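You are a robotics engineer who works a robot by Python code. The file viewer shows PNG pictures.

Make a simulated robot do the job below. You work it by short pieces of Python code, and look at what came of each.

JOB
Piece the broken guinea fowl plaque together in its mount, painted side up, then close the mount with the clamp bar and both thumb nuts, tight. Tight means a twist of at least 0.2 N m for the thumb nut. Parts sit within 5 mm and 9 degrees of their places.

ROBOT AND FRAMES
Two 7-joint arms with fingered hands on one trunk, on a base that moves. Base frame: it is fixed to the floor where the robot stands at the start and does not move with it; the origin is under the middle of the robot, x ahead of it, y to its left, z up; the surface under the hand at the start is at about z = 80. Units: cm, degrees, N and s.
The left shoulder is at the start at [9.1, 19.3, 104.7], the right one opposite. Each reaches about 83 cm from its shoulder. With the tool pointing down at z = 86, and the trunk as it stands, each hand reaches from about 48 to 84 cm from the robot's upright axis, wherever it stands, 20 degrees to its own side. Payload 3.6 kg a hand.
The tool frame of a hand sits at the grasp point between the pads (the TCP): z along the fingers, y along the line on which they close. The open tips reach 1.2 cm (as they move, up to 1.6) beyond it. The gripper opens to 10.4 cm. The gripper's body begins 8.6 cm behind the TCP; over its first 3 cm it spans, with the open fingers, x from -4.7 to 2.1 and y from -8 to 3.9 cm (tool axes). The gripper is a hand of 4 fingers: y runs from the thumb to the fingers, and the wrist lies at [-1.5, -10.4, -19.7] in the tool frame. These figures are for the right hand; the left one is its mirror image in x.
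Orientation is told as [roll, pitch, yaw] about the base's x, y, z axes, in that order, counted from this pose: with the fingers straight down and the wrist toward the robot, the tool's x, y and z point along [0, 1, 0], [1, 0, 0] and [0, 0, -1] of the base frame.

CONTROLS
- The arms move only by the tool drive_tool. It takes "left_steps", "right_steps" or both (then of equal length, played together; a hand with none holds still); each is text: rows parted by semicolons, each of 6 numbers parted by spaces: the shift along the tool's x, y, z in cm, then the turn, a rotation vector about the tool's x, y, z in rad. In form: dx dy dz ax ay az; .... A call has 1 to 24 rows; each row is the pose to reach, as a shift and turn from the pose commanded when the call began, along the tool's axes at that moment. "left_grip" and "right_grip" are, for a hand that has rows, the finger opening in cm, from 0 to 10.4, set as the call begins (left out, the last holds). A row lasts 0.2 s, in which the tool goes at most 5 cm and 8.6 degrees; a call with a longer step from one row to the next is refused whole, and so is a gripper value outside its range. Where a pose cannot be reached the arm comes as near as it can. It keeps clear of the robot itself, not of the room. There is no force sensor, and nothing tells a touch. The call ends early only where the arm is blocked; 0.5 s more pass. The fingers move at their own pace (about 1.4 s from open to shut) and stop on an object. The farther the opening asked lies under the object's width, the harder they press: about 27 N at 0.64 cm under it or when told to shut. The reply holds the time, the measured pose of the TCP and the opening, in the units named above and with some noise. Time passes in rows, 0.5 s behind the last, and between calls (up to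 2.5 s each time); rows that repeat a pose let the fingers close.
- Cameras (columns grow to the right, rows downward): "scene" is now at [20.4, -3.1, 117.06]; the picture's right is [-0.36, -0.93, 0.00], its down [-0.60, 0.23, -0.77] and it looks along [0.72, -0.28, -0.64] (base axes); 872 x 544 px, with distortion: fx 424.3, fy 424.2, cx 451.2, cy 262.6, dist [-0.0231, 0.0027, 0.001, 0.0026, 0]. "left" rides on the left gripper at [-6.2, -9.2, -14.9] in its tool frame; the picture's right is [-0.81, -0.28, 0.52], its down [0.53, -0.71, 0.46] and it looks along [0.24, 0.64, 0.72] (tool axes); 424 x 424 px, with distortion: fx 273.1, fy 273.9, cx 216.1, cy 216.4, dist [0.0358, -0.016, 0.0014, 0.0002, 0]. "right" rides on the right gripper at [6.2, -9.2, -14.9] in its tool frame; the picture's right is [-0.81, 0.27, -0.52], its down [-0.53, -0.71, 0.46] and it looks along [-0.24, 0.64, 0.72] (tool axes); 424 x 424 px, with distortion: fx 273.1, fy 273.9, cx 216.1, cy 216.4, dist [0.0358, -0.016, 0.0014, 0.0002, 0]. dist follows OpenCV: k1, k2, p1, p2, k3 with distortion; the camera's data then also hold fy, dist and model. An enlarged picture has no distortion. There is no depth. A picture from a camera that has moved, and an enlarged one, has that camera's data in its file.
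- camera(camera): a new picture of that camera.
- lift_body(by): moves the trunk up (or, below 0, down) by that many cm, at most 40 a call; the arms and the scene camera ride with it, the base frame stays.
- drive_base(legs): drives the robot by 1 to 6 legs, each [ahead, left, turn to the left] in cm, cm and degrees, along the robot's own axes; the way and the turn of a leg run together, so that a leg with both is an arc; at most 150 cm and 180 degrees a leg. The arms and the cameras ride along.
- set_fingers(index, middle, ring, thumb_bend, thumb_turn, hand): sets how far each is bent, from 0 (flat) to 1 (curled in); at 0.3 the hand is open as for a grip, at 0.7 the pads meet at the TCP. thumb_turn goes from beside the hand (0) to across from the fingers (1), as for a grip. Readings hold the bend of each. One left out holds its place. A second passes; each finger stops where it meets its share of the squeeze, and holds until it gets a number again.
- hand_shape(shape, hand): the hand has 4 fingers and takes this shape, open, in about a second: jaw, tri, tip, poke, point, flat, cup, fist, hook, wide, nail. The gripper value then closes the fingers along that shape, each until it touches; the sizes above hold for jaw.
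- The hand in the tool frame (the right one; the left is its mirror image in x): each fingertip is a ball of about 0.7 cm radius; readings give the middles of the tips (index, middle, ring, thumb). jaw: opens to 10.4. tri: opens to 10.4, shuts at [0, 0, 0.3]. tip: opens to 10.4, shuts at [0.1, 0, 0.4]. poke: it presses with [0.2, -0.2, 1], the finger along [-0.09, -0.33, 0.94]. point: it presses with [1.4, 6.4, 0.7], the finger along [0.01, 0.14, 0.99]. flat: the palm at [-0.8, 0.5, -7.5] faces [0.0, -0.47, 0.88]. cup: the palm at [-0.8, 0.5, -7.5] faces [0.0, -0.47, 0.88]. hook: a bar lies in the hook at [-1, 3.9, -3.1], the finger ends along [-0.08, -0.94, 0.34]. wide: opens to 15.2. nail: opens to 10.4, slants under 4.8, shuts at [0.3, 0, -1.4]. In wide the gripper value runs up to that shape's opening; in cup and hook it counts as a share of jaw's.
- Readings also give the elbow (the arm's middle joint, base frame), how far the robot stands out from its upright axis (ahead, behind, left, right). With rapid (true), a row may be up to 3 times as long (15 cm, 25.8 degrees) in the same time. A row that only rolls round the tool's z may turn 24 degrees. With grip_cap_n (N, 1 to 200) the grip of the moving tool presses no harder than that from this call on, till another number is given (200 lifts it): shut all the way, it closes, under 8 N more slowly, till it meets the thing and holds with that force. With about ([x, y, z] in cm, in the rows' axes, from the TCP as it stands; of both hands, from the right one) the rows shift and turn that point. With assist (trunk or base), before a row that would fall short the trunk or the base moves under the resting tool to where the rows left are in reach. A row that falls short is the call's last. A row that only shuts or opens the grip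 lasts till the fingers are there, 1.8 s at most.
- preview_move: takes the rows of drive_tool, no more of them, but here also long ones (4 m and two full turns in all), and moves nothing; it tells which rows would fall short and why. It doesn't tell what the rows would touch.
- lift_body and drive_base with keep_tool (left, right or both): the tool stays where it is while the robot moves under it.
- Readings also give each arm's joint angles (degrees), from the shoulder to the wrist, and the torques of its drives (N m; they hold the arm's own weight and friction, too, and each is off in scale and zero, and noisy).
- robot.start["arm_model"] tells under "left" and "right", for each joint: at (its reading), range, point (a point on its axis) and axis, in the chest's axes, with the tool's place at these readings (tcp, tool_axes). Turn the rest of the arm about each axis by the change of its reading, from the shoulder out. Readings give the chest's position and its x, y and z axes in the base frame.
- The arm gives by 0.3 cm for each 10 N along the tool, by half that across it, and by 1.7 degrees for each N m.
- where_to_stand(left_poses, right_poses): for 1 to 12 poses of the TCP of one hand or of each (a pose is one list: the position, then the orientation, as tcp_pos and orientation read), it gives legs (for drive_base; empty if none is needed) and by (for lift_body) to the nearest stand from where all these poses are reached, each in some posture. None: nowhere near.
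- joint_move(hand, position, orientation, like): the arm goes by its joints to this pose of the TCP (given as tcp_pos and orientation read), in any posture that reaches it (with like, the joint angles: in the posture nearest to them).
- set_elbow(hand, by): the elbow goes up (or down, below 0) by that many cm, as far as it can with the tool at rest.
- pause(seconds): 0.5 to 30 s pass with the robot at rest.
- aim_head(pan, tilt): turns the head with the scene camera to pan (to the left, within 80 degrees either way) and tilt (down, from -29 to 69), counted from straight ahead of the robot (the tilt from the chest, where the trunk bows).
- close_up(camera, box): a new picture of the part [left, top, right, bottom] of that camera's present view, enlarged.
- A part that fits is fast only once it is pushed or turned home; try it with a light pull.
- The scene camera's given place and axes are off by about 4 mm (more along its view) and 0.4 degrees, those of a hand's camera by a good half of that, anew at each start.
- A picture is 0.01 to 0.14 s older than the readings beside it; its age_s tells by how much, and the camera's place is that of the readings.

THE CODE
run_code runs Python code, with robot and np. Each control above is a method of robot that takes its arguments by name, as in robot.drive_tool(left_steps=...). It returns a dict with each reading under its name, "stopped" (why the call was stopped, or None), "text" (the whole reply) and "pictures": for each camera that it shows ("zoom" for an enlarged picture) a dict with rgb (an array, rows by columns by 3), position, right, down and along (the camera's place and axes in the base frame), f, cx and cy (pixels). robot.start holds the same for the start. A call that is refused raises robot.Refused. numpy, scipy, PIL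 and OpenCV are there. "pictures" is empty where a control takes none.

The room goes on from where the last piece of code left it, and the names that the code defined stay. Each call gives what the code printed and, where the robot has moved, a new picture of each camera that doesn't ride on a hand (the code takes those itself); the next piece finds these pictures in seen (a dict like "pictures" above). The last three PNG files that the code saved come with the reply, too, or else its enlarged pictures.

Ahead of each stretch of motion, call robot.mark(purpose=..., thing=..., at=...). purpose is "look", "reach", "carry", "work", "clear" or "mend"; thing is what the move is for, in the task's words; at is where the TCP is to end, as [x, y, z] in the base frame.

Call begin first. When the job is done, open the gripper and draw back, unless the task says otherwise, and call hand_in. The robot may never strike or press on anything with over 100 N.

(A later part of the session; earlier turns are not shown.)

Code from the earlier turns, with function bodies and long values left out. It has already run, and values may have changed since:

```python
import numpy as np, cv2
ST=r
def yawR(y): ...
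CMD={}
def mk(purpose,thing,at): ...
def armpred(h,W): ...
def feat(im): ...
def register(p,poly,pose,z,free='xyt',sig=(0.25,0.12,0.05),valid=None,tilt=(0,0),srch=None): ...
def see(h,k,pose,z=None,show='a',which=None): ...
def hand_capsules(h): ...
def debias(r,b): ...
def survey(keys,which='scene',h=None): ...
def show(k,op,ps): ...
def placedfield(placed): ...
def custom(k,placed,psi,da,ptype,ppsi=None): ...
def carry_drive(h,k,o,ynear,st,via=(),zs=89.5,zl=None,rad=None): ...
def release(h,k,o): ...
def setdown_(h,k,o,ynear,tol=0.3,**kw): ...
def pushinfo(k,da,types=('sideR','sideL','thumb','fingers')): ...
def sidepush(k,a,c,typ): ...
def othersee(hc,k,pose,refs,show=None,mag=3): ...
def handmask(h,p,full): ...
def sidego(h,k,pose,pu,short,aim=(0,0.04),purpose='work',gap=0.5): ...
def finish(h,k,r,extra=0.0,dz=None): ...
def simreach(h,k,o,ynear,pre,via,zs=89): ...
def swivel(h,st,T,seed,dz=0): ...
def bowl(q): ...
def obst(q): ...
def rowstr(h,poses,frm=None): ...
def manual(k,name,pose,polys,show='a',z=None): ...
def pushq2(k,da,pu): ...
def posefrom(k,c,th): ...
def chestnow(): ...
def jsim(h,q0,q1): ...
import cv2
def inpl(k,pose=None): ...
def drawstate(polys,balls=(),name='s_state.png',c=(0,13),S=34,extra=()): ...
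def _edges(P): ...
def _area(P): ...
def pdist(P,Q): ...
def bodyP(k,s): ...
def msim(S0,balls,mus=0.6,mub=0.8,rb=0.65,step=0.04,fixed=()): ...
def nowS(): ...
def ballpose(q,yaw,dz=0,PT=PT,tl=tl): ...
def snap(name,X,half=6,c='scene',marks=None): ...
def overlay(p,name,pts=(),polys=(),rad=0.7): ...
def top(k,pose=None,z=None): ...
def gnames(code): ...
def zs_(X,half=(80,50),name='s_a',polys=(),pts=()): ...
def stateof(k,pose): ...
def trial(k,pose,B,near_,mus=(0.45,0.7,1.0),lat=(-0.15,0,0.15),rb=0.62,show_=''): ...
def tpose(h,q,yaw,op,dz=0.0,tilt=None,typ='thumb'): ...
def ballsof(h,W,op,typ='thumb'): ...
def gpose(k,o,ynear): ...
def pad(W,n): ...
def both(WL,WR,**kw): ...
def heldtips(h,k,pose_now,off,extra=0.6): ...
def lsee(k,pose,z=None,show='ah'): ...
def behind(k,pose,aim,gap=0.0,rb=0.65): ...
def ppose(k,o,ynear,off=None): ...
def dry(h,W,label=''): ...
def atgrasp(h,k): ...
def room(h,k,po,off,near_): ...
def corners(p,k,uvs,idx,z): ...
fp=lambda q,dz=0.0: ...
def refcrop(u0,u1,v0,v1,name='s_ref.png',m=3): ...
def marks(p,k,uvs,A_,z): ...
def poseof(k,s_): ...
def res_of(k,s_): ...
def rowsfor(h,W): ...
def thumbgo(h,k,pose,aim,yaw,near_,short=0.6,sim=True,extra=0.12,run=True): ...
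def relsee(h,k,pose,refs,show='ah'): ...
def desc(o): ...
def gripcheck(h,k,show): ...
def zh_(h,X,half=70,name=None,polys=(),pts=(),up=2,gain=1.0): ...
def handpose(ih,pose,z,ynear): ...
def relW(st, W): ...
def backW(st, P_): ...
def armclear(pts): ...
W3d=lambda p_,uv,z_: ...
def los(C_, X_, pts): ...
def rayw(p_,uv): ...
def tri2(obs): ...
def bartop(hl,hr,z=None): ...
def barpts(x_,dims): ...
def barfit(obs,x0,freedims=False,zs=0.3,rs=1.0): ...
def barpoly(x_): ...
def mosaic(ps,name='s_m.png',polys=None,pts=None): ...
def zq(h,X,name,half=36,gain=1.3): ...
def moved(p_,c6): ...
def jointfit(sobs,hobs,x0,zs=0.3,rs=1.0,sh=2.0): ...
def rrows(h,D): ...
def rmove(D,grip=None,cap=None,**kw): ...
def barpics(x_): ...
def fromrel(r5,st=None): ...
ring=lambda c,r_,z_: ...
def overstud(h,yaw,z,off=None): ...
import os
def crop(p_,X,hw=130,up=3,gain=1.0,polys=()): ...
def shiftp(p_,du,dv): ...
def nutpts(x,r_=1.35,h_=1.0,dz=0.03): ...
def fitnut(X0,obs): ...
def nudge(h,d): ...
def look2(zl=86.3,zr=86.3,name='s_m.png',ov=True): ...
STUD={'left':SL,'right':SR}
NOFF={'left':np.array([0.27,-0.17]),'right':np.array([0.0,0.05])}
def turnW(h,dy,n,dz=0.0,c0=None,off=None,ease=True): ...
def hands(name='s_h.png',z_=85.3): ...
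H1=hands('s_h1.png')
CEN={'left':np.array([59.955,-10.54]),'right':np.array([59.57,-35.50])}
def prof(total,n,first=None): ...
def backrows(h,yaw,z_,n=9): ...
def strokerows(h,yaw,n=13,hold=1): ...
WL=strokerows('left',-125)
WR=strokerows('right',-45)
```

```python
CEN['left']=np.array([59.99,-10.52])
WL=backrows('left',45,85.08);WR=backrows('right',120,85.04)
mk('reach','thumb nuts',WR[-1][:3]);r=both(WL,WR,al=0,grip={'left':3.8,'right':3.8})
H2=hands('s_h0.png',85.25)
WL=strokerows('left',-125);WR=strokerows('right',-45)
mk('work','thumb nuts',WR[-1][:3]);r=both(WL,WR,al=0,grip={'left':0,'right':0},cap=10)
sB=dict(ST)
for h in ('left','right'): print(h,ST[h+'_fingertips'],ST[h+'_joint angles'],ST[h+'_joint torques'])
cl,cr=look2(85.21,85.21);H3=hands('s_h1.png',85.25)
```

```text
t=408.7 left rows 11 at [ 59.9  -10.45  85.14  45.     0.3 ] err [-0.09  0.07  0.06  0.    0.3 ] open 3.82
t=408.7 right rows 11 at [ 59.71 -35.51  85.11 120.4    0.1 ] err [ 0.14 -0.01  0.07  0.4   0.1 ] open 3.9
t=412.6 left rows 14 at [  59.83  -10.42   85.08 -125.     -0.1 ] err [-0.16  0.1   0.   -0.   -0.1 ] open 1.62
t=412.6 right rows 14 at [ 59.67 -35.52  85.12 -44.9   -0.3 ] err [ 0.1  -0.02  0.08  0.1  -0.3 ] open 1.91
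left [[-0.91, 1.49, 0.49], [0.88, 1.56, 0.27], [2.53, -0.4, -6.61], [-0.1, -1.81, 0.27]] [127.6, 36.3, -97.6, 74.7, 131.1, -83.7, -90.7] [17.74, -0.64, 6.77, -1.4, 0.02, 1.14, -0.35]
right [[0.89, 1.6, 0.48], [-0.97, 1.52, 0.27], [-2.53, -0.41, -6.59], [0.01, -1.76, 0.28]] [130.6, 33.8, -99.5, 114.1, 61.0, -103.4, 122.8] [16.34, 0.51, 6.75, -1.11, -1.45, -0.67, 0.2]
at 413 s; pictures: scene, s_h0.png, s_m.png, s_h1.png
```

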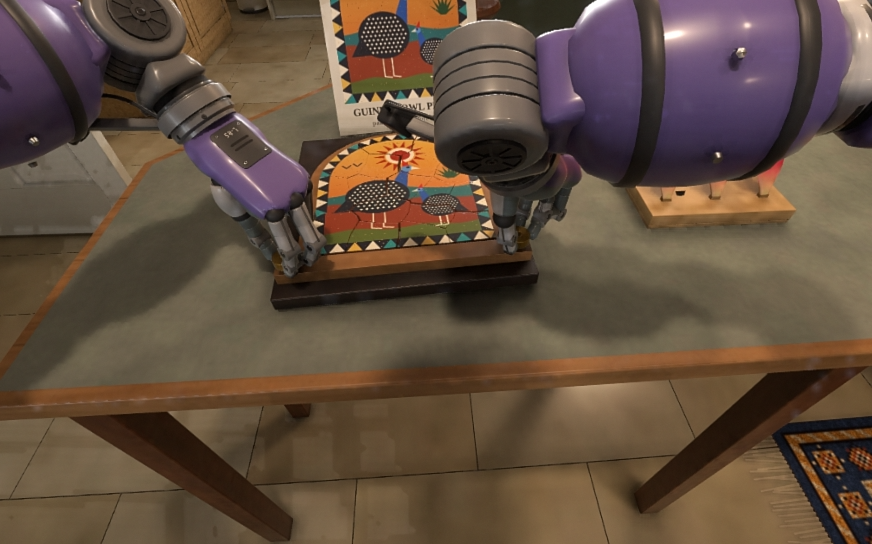

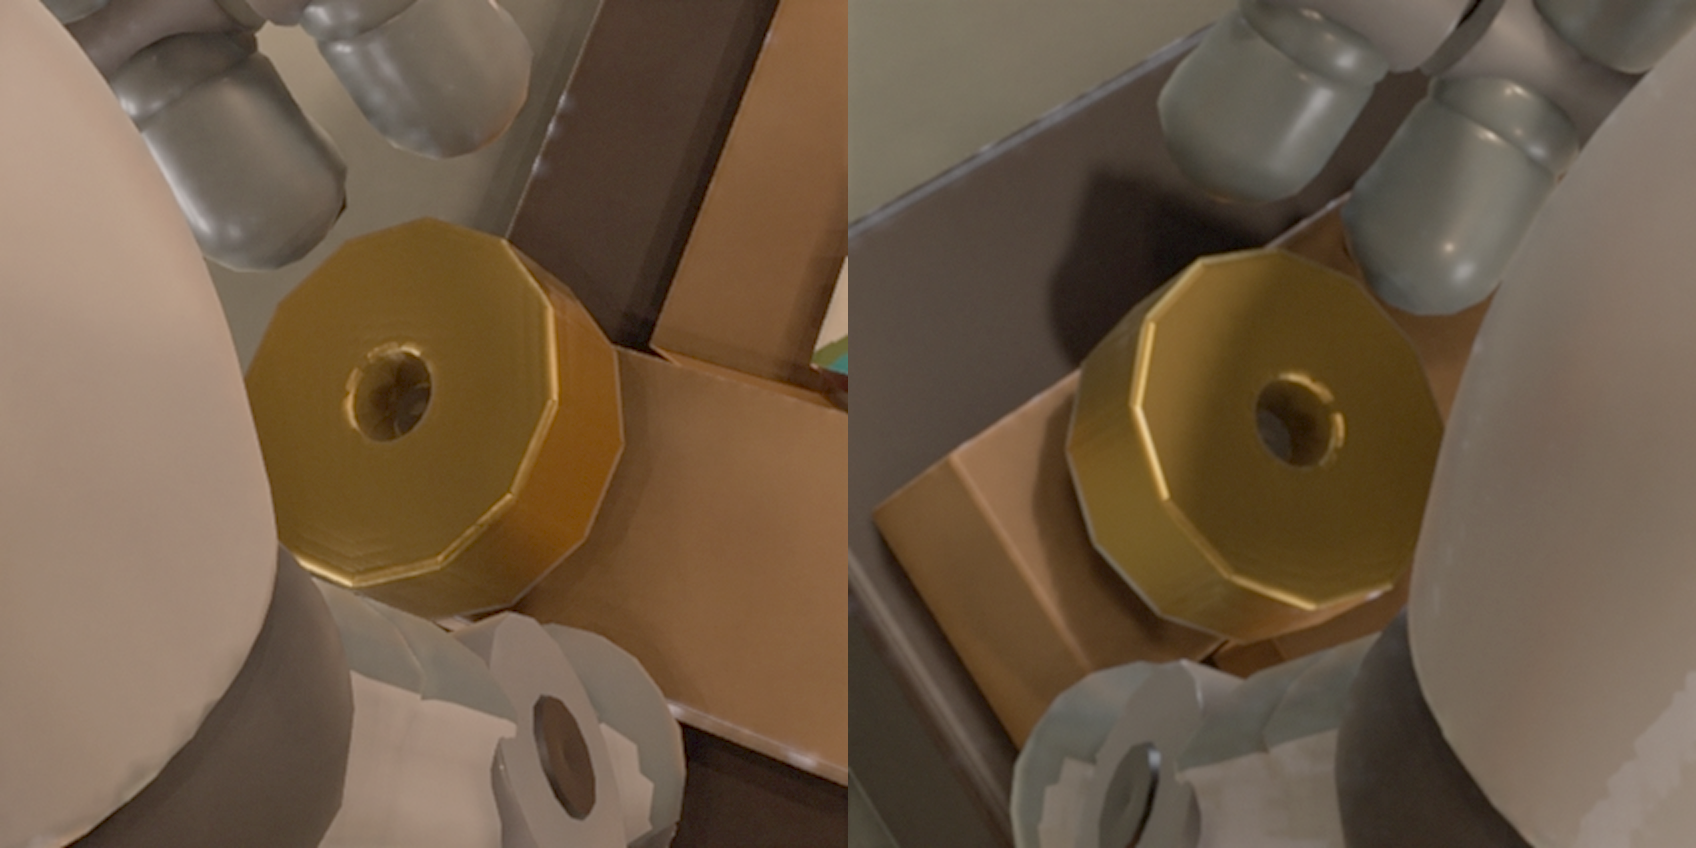

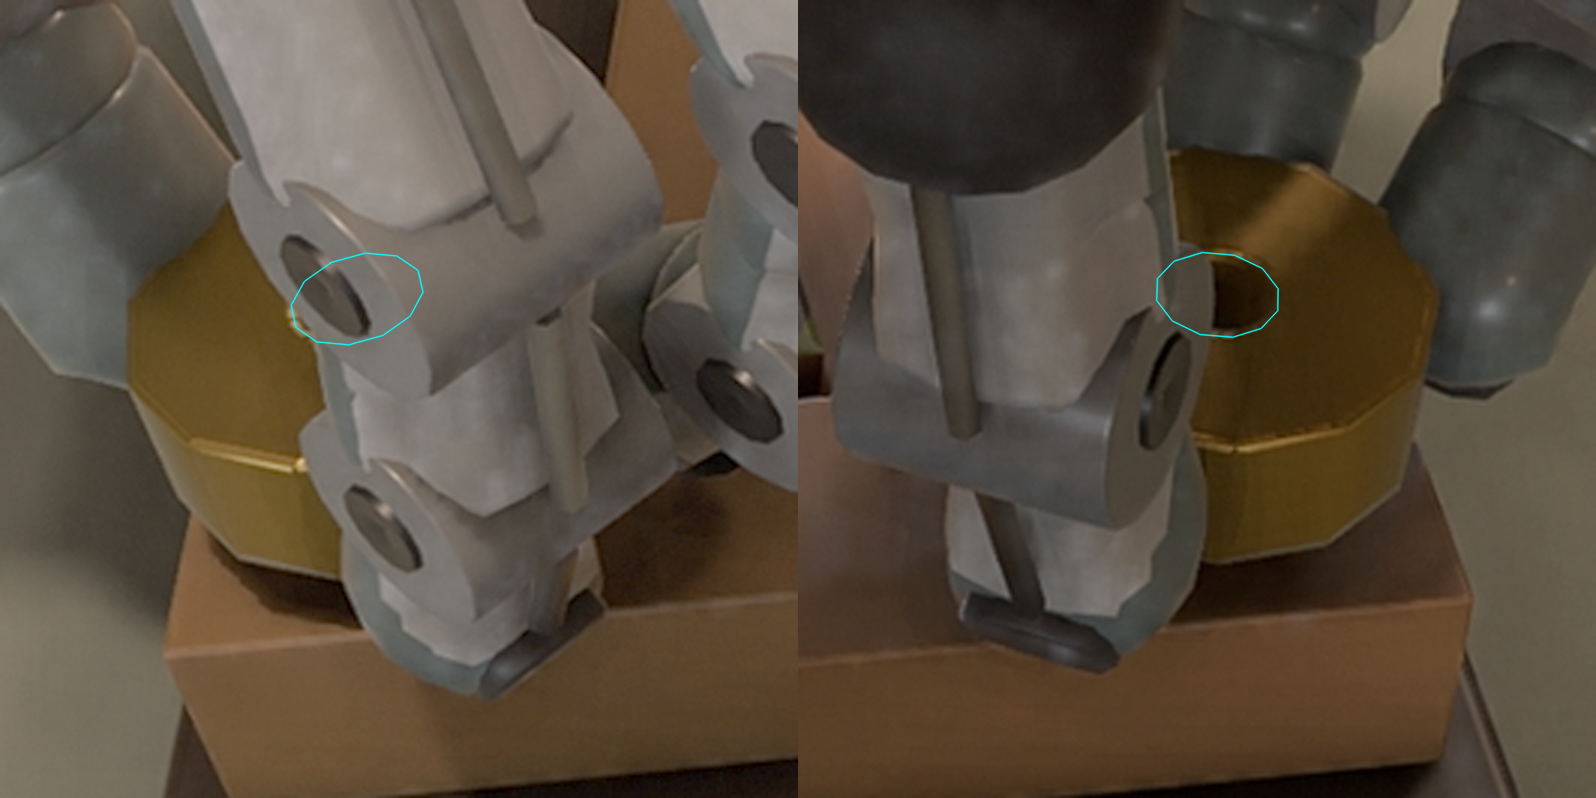

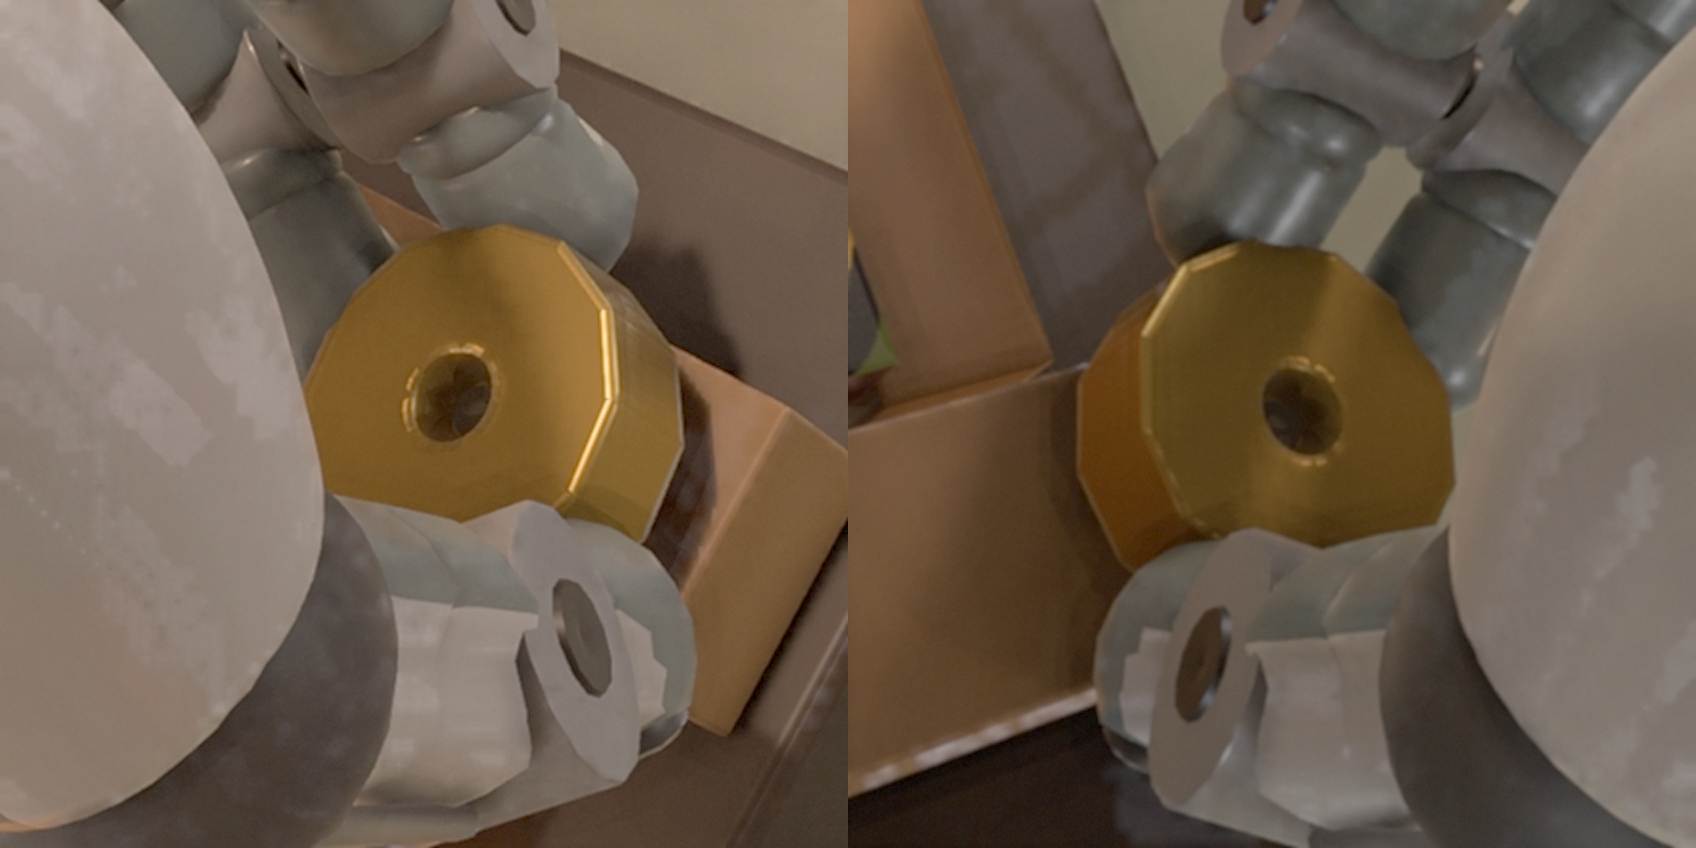

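```python
def sample(n=10):
    o={}
    for i in range(n):
        r_=robot.camera(camera='left')
        for k in ('left_joint torques','right_joint torques','left_joint angles','right_joint angles','left_orientation','right_orientation','left_tcp_pos','right_tcp_pos','time'):
            o.setdefault(k,[]).append(r_.get(k))
    return o
r_=robot.camera(camera='left');print([k for k in r_ if k!='pictures']);print(r_['text'][:600])
```

```text
['stopped', 'text', 'taken']
taken
at 413 s; pictures: none, as the robot has not moved
```

```python
from scipy.ndimage import map_coordinates,gaussian_filter
def grads(p_,s=1.5):
    lab=cv2.cvtColor(np.ascontiguousarray(p_['rgb']),cv2.COLOR_RGB2LAB).astype(float);lab[...,1:]*=2.0
    return [(gaussian_filter(lab[...,k],s,order=(0,1)),gaussian_filter(lab[...,k],s,order=(1,0))) for k in range(3)]
def projN(p_,X):
    d=np.asarray(X,float)-np.array(p_['position']);z_=d@np.array(p_['along']);return np.stack([p_['cx']+p_['f']*(d@np.array(p_['right']))/z_,p_['cy']+p_['f']*(d@np.array(p_['down']))/z_],-1)
def segpts(p_,segs,m=7):
    segs=np.array(segs);A=projN(p_,segs[:,0]);B=projN(p_,segs[:,1]);t=np.linspace(0.1,0.9,m)[None,:,None]
    U=(A[:,None]+(B-A)[:,None]*t).reshape(-1,2);d=B-A;d/=np.linalg.norm(d,axis=1,keepdims=True);N=np.repeat(np.c_[-d[:,1],d[:,0]],m,0);return U,N
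def escore(G,U,N,cap=4.0):
    co=[U[:,1],U[:,0]];e=0
    for gx,gy in G: e=e+(map_coordinates(gx,co,order=1)*N[:,0]+map_coordinates(gy,co,order=1)*N[:,1])**2
    return np.tanh(np.sqrt(e)/cap).mean()
def nutsegs(p_,c_,z_,ph,r_=1.35,h_=1.03):
    a=np.radians(ph+np.arange(13)*30);T=np.c_[c_[0]+r_*np.cos(a),c_[1]+r_*np.sin(a),np.full(13,z_-0.03)];B=T-[0,0,h_-0.06];sg=[]
    for i in range(12):
        n_=np.array([np.cos(a[i]+np.pi/12),np.sin(a[i]+np.pi/12),0]);vis=n_@(np.array(p_['position'])-T[i])>0
        sg.append((T[i],T[i+1]))
        if vis: sg.append((B[i],B[i+1]))
    return sg
from scipy.optimize import minimize
def nutphase(p_,h,z_=85.22,rng=42,st=6):
    G=grads(p_,3.0);best=[]
    for ph in np.arange(0,30,5.):
        U,N=segpts(p_,nutsegs(p_,STUD[h],z_,ph),4)
        for du in np.arange(-rng,rng+1,st):
            for dv in np.arange(-rng,rng+1,st): best.append((escore(G,U+[du,dv],N,3),ph,du,dv))
    best.sort(reverse=True);G=grads(p_,2.0);out=[]
    def f(x):
        U,N=segpts(p_,nutsegs(p_,STUD[h],z_,x[0],1.35*x[3],1.03*x[3]));return -escore(G,U+x[1:3],N)
    for b_ in best[:5]:
        x0=np.r_[b_[1:],1.0];r_=minimize(f,x0,method='Nelder-Mead',options=dict(initial_simplex=np.vstack([x0,x0+np.diag([3,3,3,0.01])]),xatol=0.02,fatol=1e-4));out.append((r_.fun,*r_.x))
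    o=min(out);return round(o[1]%30,1),round(-o[0],2),np.round(o[2:],2).tolist()
for nm,Hh in (('s1 end',H1),('open2',H2),('s3 end',H3)):
    print(nm,[nutphase(p_,h) for p_,h in zip(Hh,('left','right'))])
```

```text
s1 end [(np.float64(26.9), np.float64(0.55), [37.37, -4.09, 1.01]), (np.float64(7.0), np.float64(0.63), [-1.16, 12.68, 1.02])]
open2 [(np.float64(13.6), np.float64(0.81), [-6.01, -14.67, 0.99]), (np.float64(27.0), np.float64(0.76), [-4.68, 11.59, 1.01])]
s3 end [(np.float64(0.6), np.float64(0.6), [54.82, -16.46, 1.0]), (np.float64(20.9), np.float64(0.65), [4.66, 2.17, 1.01])]
at 413 s; pictures: none, as the robot has not moved
```

```python
PH={}
def phases(Hh,z_=85.2): return [tuple(map(float,nutphase(p_,h,z_)[:2])) for p_,h in zip(Hh,('left','right'))]
WL=backrows('left',45,85.02);WR=backrows('right',120,85.0)
mk('reach','thumb nuts',WR[-1][:3]);r=both(WL,WR,al=0,grip={'left':3.8,'right':3.8})
H2=hands('s_h0.png',85.2);print('open',phases(H2));cl,cr=look2(85.21,85.21,name='s_m0.png')
WL=strokerows('left',-125,hold=2);WR=strokerows('right',-45,hold=2)
mk('work','thumb nuts',WR[-1][:3]);r=both(WL,WR,al=0,grip={'left':0,'right':0},cap=10)
sC=dict(ST)
for h in ('left','right'): print(h,ST[h+'_fingertips'],ST[h+'_joint angles'],ST[h+'_joint torques'])
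cl,cr=look2(85.17,85.17);H3=hands('s_h1.png',85.2);print('end',phases(H3))
```

```text
t=416.5 left rows 11 at [ 59.96 -10.43  85.03  45.2    0.2 ] err [-0.03  0.09  0.01  0.2   0.2 ] open 3.68
t=416.5 right rows 11 at [ 59.55 -35.55  85.12 120.5   -0.2 ] err [-0.02 -0.05  0.12  0.5  -0.2 ] open 3.75
open [(23.2, 0.8), (21.9, 0.77)]
t=420.6 left rows 15 at [  59.94  -10.42   85.01 -125.3    -0.  ] err [-0.05  0.1  -0.01 -0.3  -0.  ] open 1.63
t=420.6 right rows 15 at [ 59.75 -35.47  85.09 -44.9   -0.  ] err [ 0.18  0.03  0.09  0.1  -0.  ] open 1.81
left [[-0.84, 1.69, 0.55], [0.76, 1.49, 0.39], [2.54, -0.42, -6.54], [0.05, -1.69, 0.35]] [127.8, 36.2, -97.4, 74.6, 131.1, -84.1, -90.6] [17.76, 1.86, 5.76, -0.67, 0.01, 0.1, -0.21]
right [[0.94, 1.34, 0.42], [-0.81, 1.61, 0.29], [-2.54, -0.51, -6.65], [0.08, -1.78, 0.29]] [129.7, 33.9, -97.9, 113.9, 60.6, -104.3, 122.3] [15.99, 1.66, 6.13, -1.05, -0.98, -1.44, -0.02]
end [(7.4, 0.69), (6.6, 0.58)]
at 421 s; pictures: scene, s_m0.png, s_m.png, s_h1.png
```

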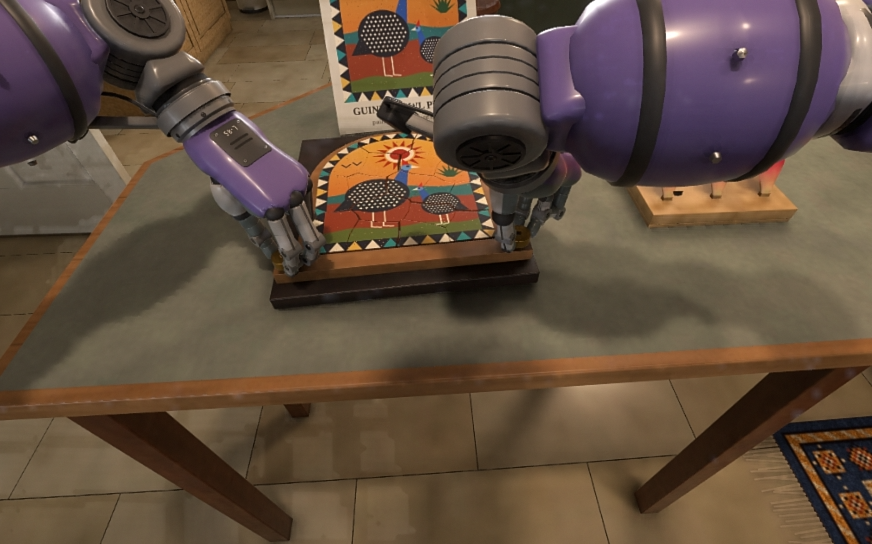

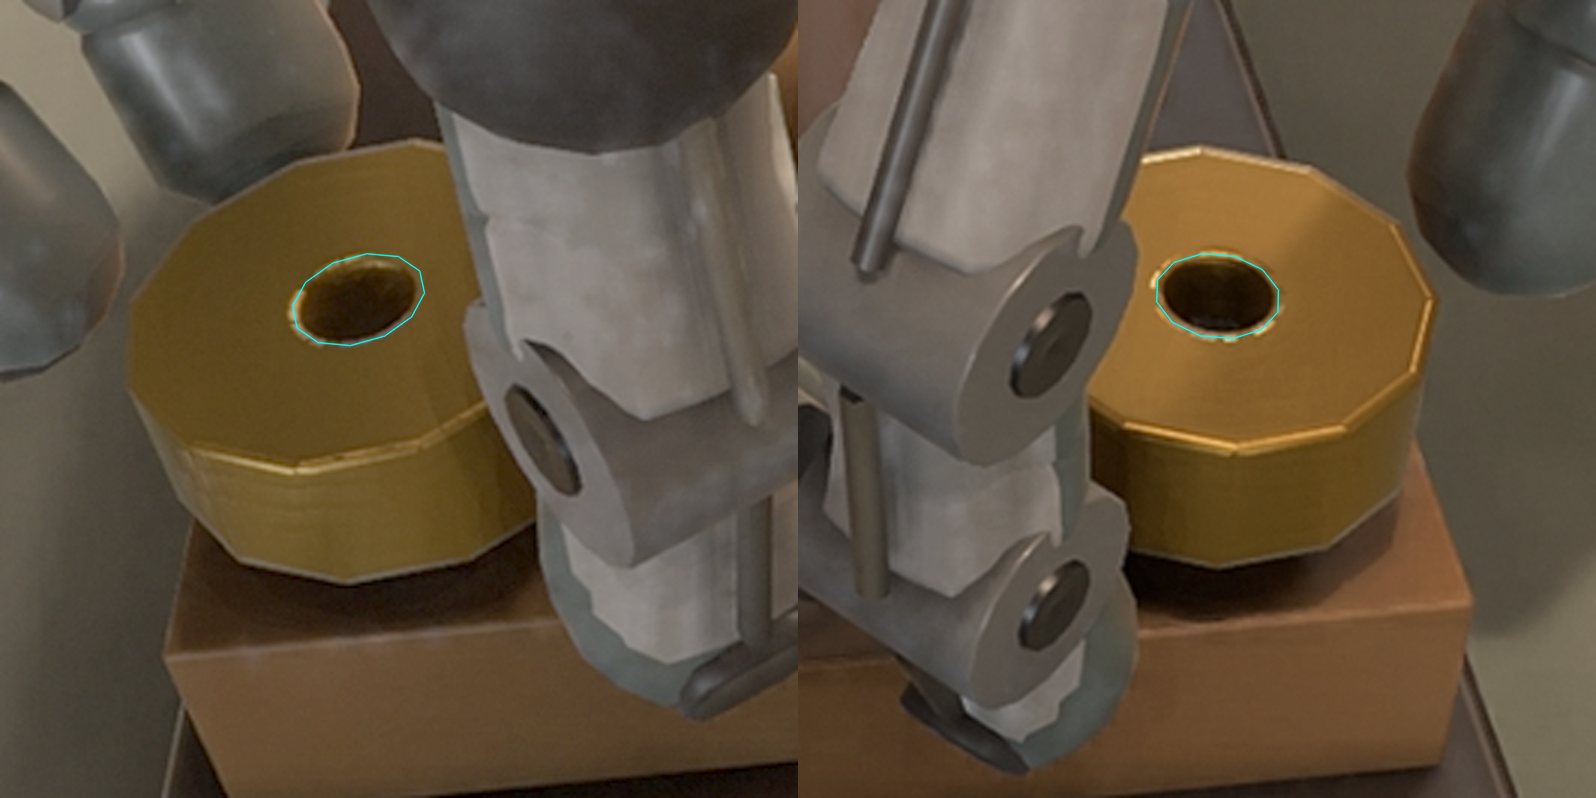

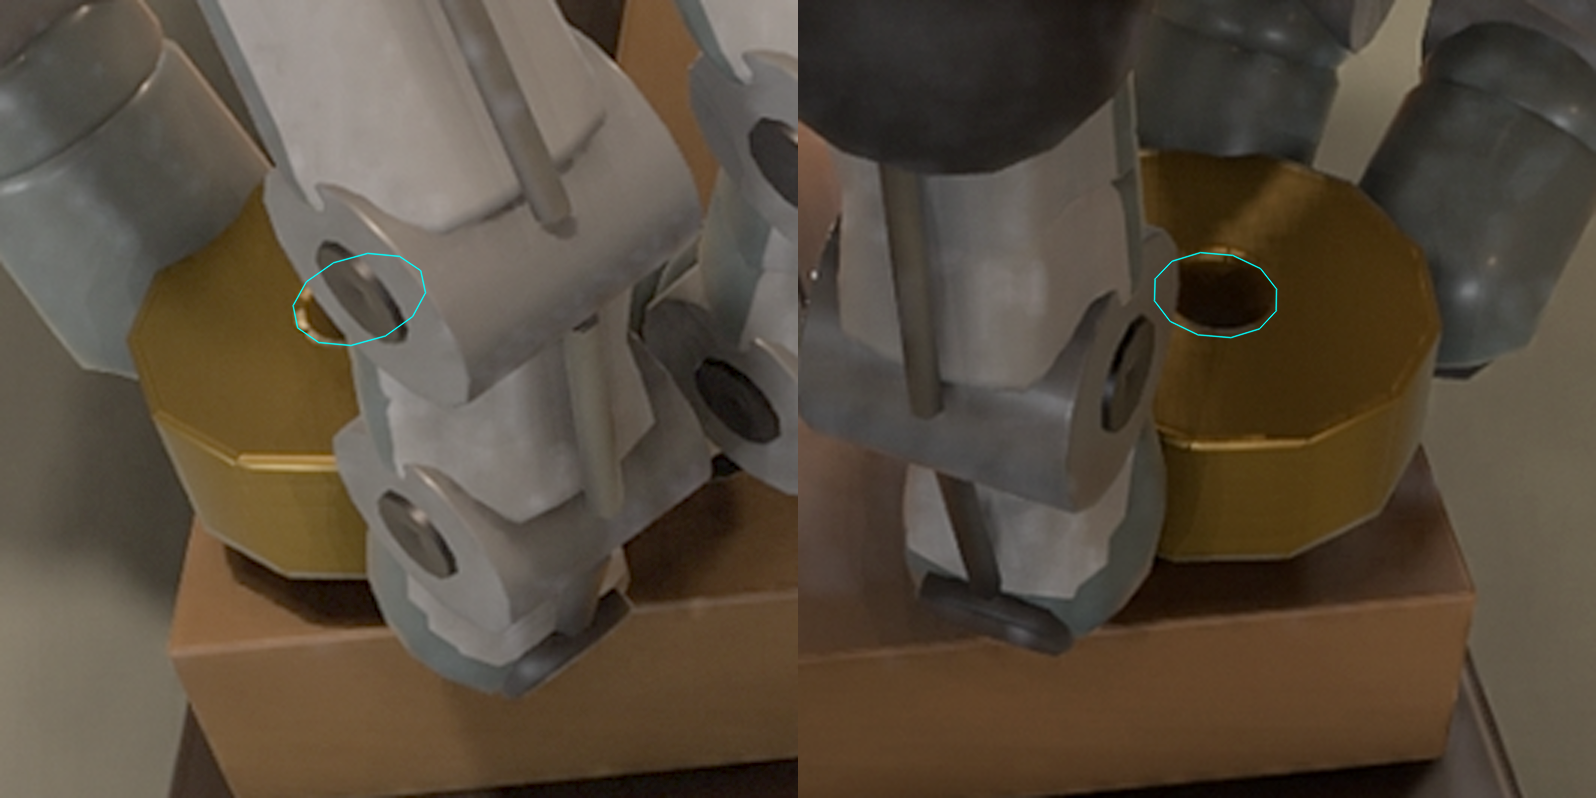

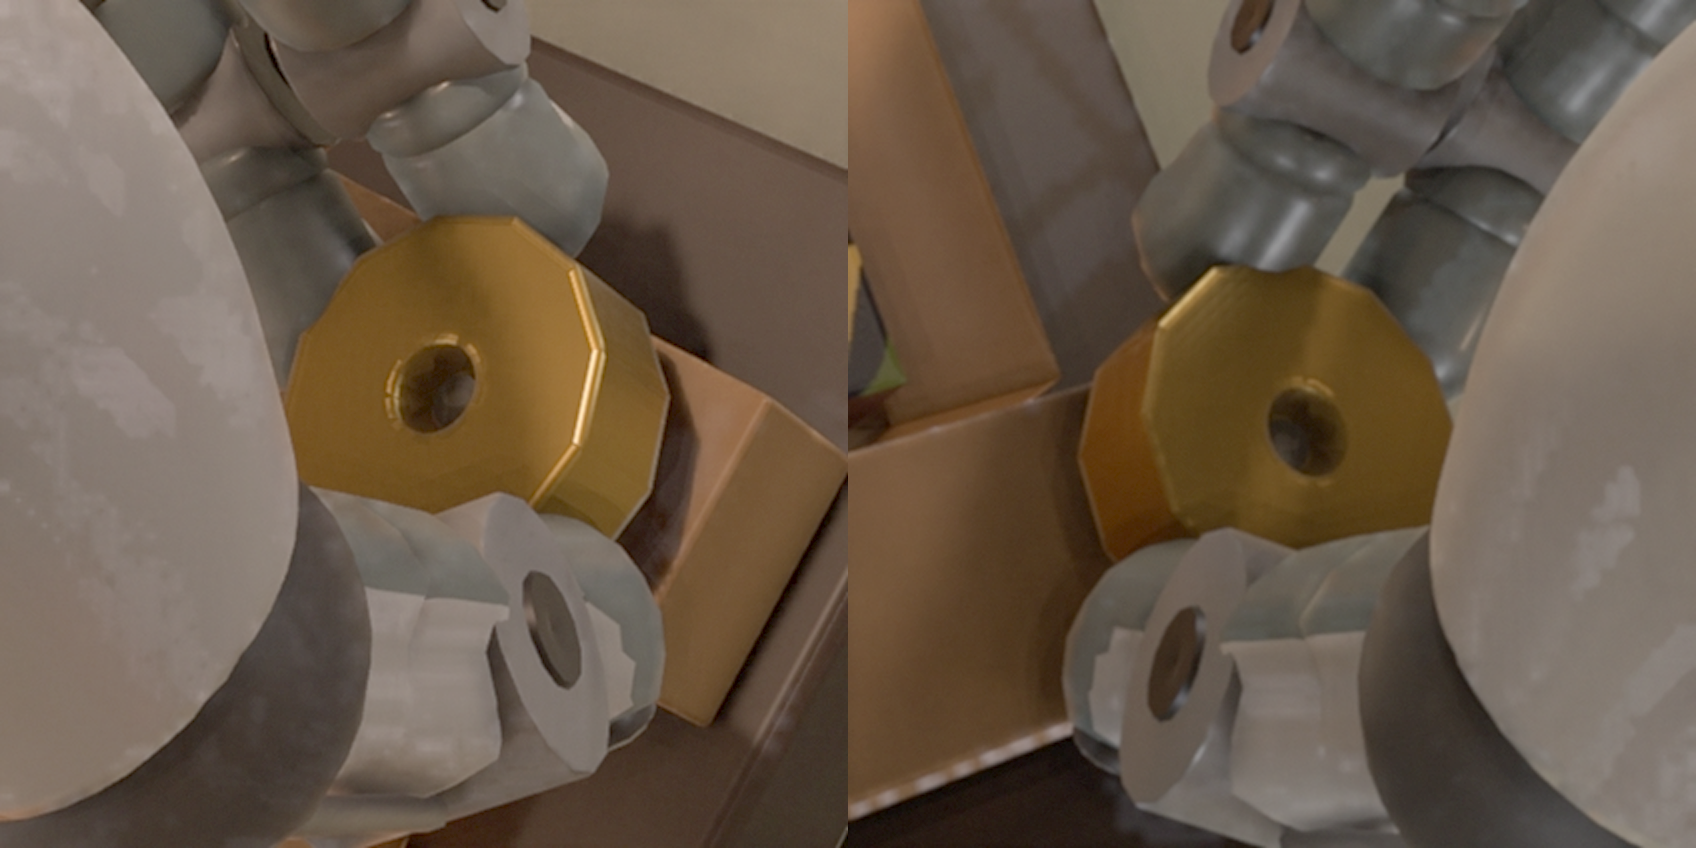

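```python
def cycle(zl,zr,z_,cap=10,yl=(45,-125),yr=(120,-45)):
    global H2,H3
    WL=backrows('left',yl[0],zl);WR=backrows('right',yr[0],zr)
    mk('reach','thumb nuts',WR[-1][:3]);r=both(WL,WR,al=0,grip={'left':3.8,'right':3.8})
    H2=hands('s_h0.png',z_);print('open',phases(H2));look2(z_,z_,name='s_m0.png')
    WL=strokerows('left',yl[1],hold=2);WR=strokerows('right',yr[1],hold=2)
    mk('work','thumb nuts',WR[-1][:3]);r=both(WL,WR,al=0,grip={'left':0,'right':0},cap=cap)
    for h in ('left','right'): print(h,ST[h+'_fingertips'],ST[h+'_joint angles'],ST[h+'_joint torques'])
    look2(z_-0.04,z_-0.04);H3=hands('s_h1.png',z_);print('end',phases(H3));return dict(ST)
sD=cycle(84.98,84.96,85.19)
```

```text
t=424.7 left rows 11 at [ 60.02 -10.39  85.    45.1    0.2 ] err [0.03 0.13 0.02 0.1  0.2 ] open 3.84
t=424.7 right rows 11 at [ 59.54 -35.64  84.98 120.2   -0.1 ] err [-0.03 -0.14  0.02  0.2  -0.1 ] open 3.81
open [(5.4, 0.8), (9.1, 0.75)]
t=428.8 left rows 15 at [  59.88  -10.44   84.98 -125.     -0.2 ] err [-0.11  0.08  0.   -0.   -0.2 ] open 1.95
t=428.8 right rows 15 at [ 59.64 -35.43  85.1  -45.1   -0.3 ] err [ 0.07  0.07  0.14 -0.1  -0.3 ] open 1.78
left [[-0.91, 1.52, 0.41], [0.93, 1.56, 0.38], [2.62, -0.39, -6.62], [-0.08, -1.84, 0.23]] [128.4, 36.6, -97.5, 75.2, 131.4, -83.8, -90.2] [17.5, 1.21, 6.15, -2.15, -0.51, 0.6, -0.24]
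right [[0.82, 1.55, 0.42], [-0.78, 1.47, 0.38], [-2.58, -0.41, -6.63], [0.0, -1.79, 0.25]] [131.5, 33.7, -99.1, 114.1, 61.7, -104.0, 122.8] [16.04, 1.15, 6.24, -1.0, -0.82, -1.38, 0.03]
end [(18.8, 0.62), (29.2, 0.65)]
at 429 s; pictures: scene, s_m0.png, s_m.png, s_h1.png
```

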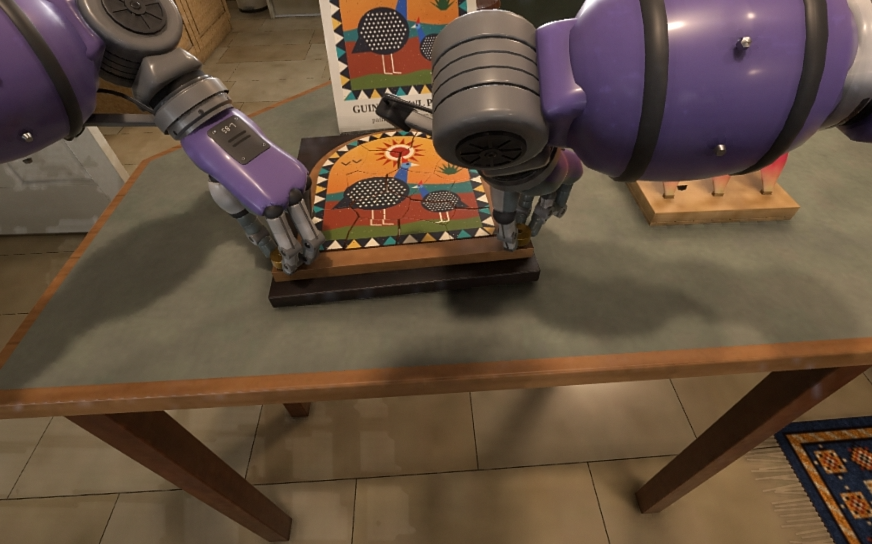

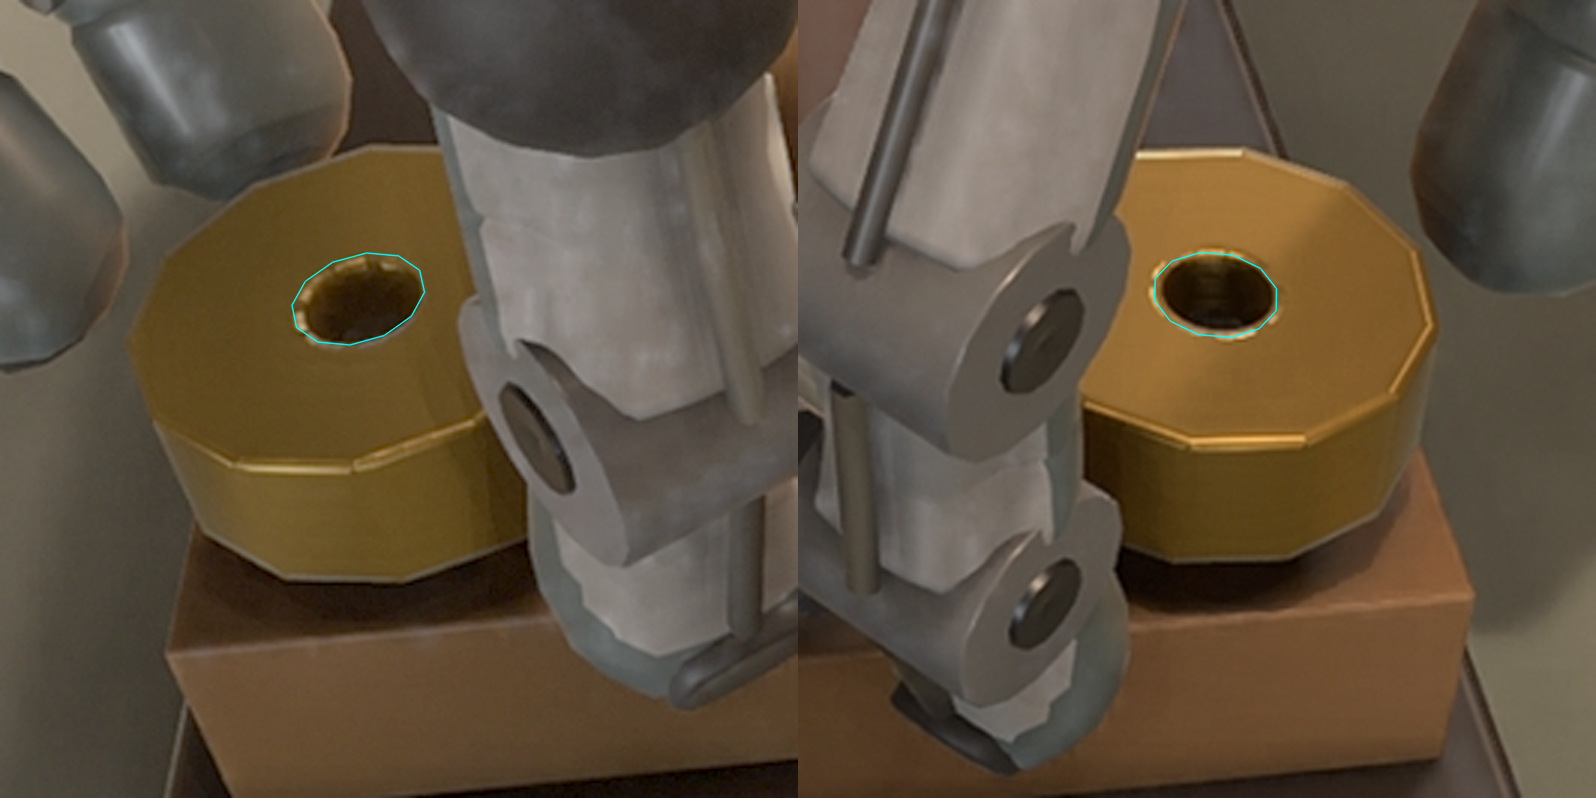

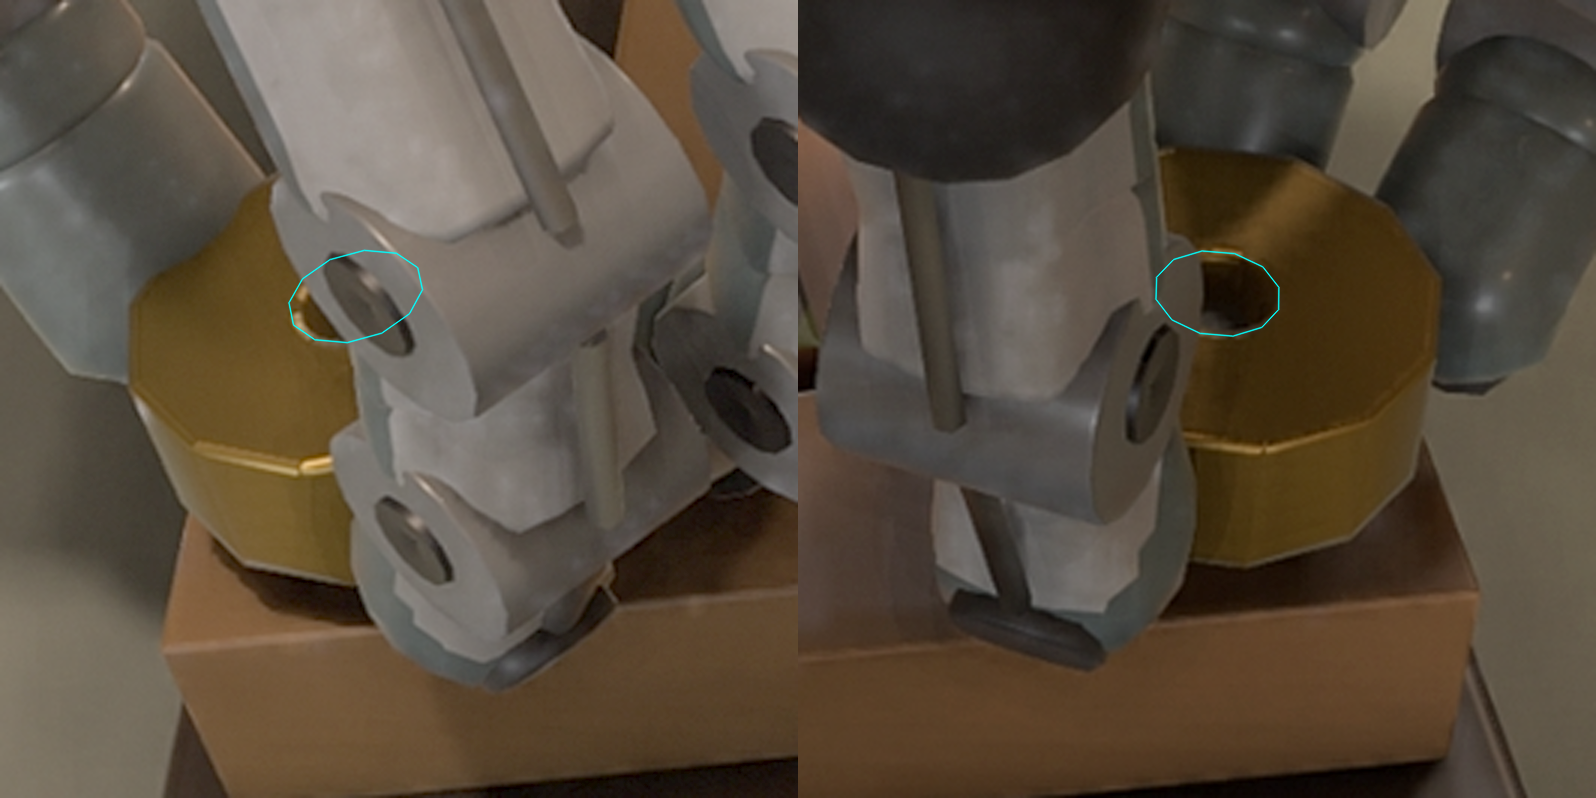

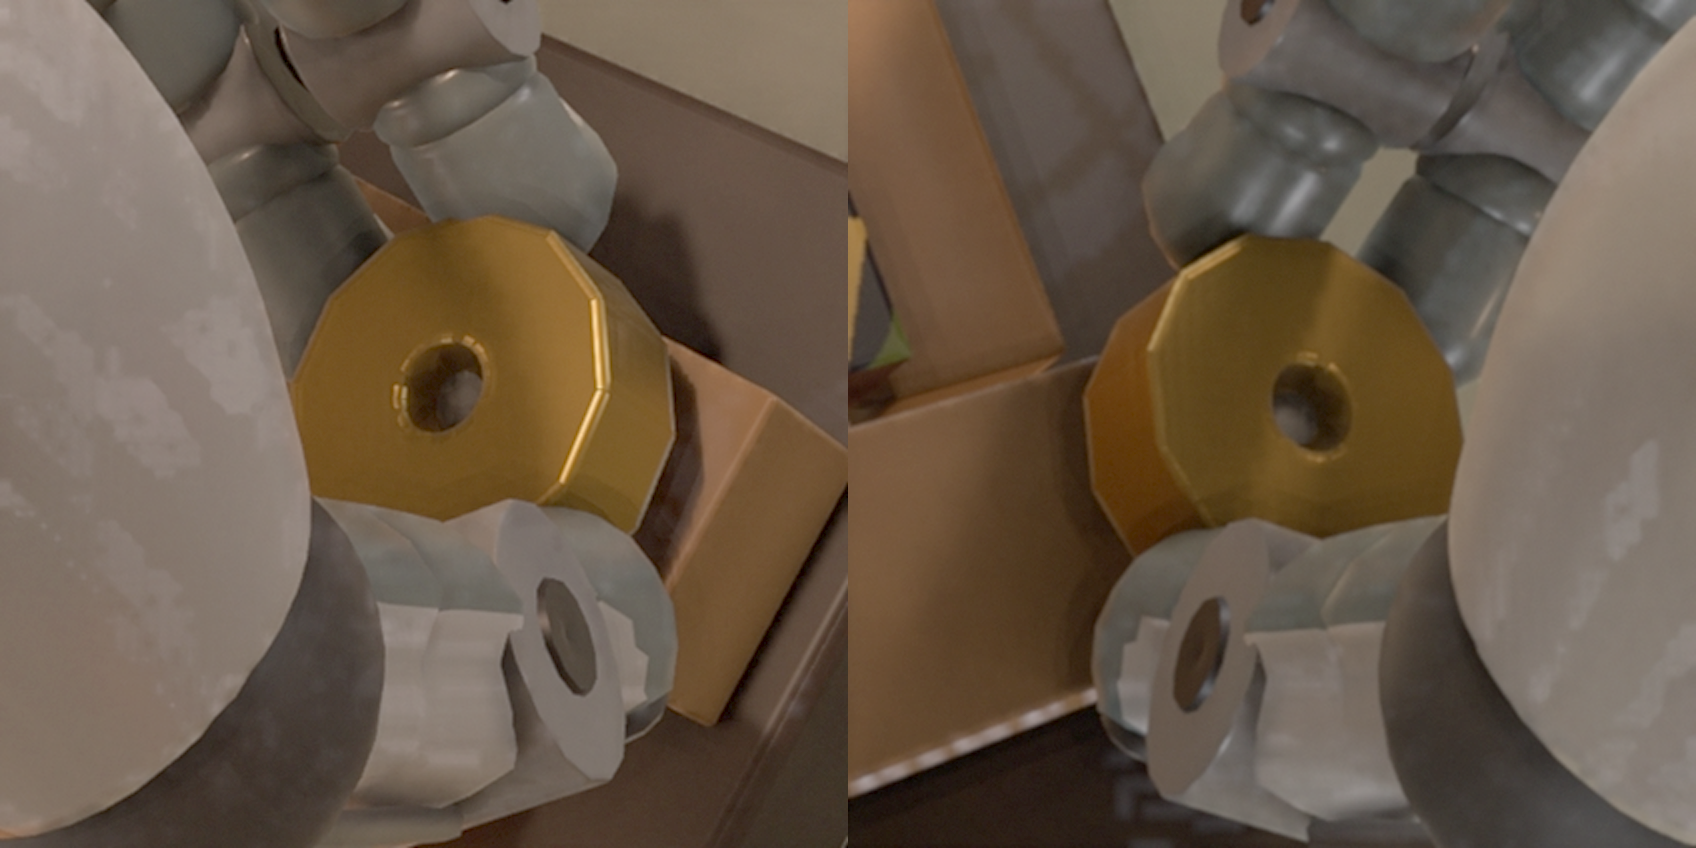

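```python
sE=cycle(84.95,84.92,85.15)
```

```text
t=432.8 left rows 11 at [ 59.89 -10.44  84.82  44.9    0.1 ] err [-0.1   0.08 -0.13 -0.1   0.1 ] open 3.87
t=432.8 right rows 11 at [ 59.75 -35.58  84.92 120.3   -0.3 ] err [ 0.18 -0.08  0.    0.3  -0.3 ] open 3.55
open [(22.6, 0.82), (27.2, 0.79)]
t=437.2 left rows 15 at [  59.88  -10.49   84.9  -125.     -0.4 ] err [-0.11  0.03 -0.05 -0.   -0.4 ] open 2.02
t=437.2 right rows 15 at [ 59.52 -35.52  85.02 -44.7   -0.2 ] err [-0.05 -0.02  0.1   0.3  -0.2 ] open 1.65
left [[-0.84, 1.49, 0.34], [0.85, 1.55, 0.41], [2.48, -0.4, -6.46], [-0.15, -1.75, 0.2]] [127.8, 36.7, -96.2, 75.2, 130.8, -84.4, -89.8] [17.96, 0.44, 7.42, -1.43, 0.02, 0.58, -0.22]
right [[1.07, 1.5, 0.41], [-0.7, 1.51, 0.39], [-2.62, -0.41, -6.62], [0.0, -1.96, 0.3]] [131.6, 34.2, -99.0, 114.7, 61.5, -103.7, 122.8] [15.34, 0.13, 6.9, -0.81, -0.62, -0.67, -0.01]
end [(7.1, 0.63), (13.1, 0.66)]
at 437 s; pictures: scene, s_m0.png, s_m.png, s_h1.png
```

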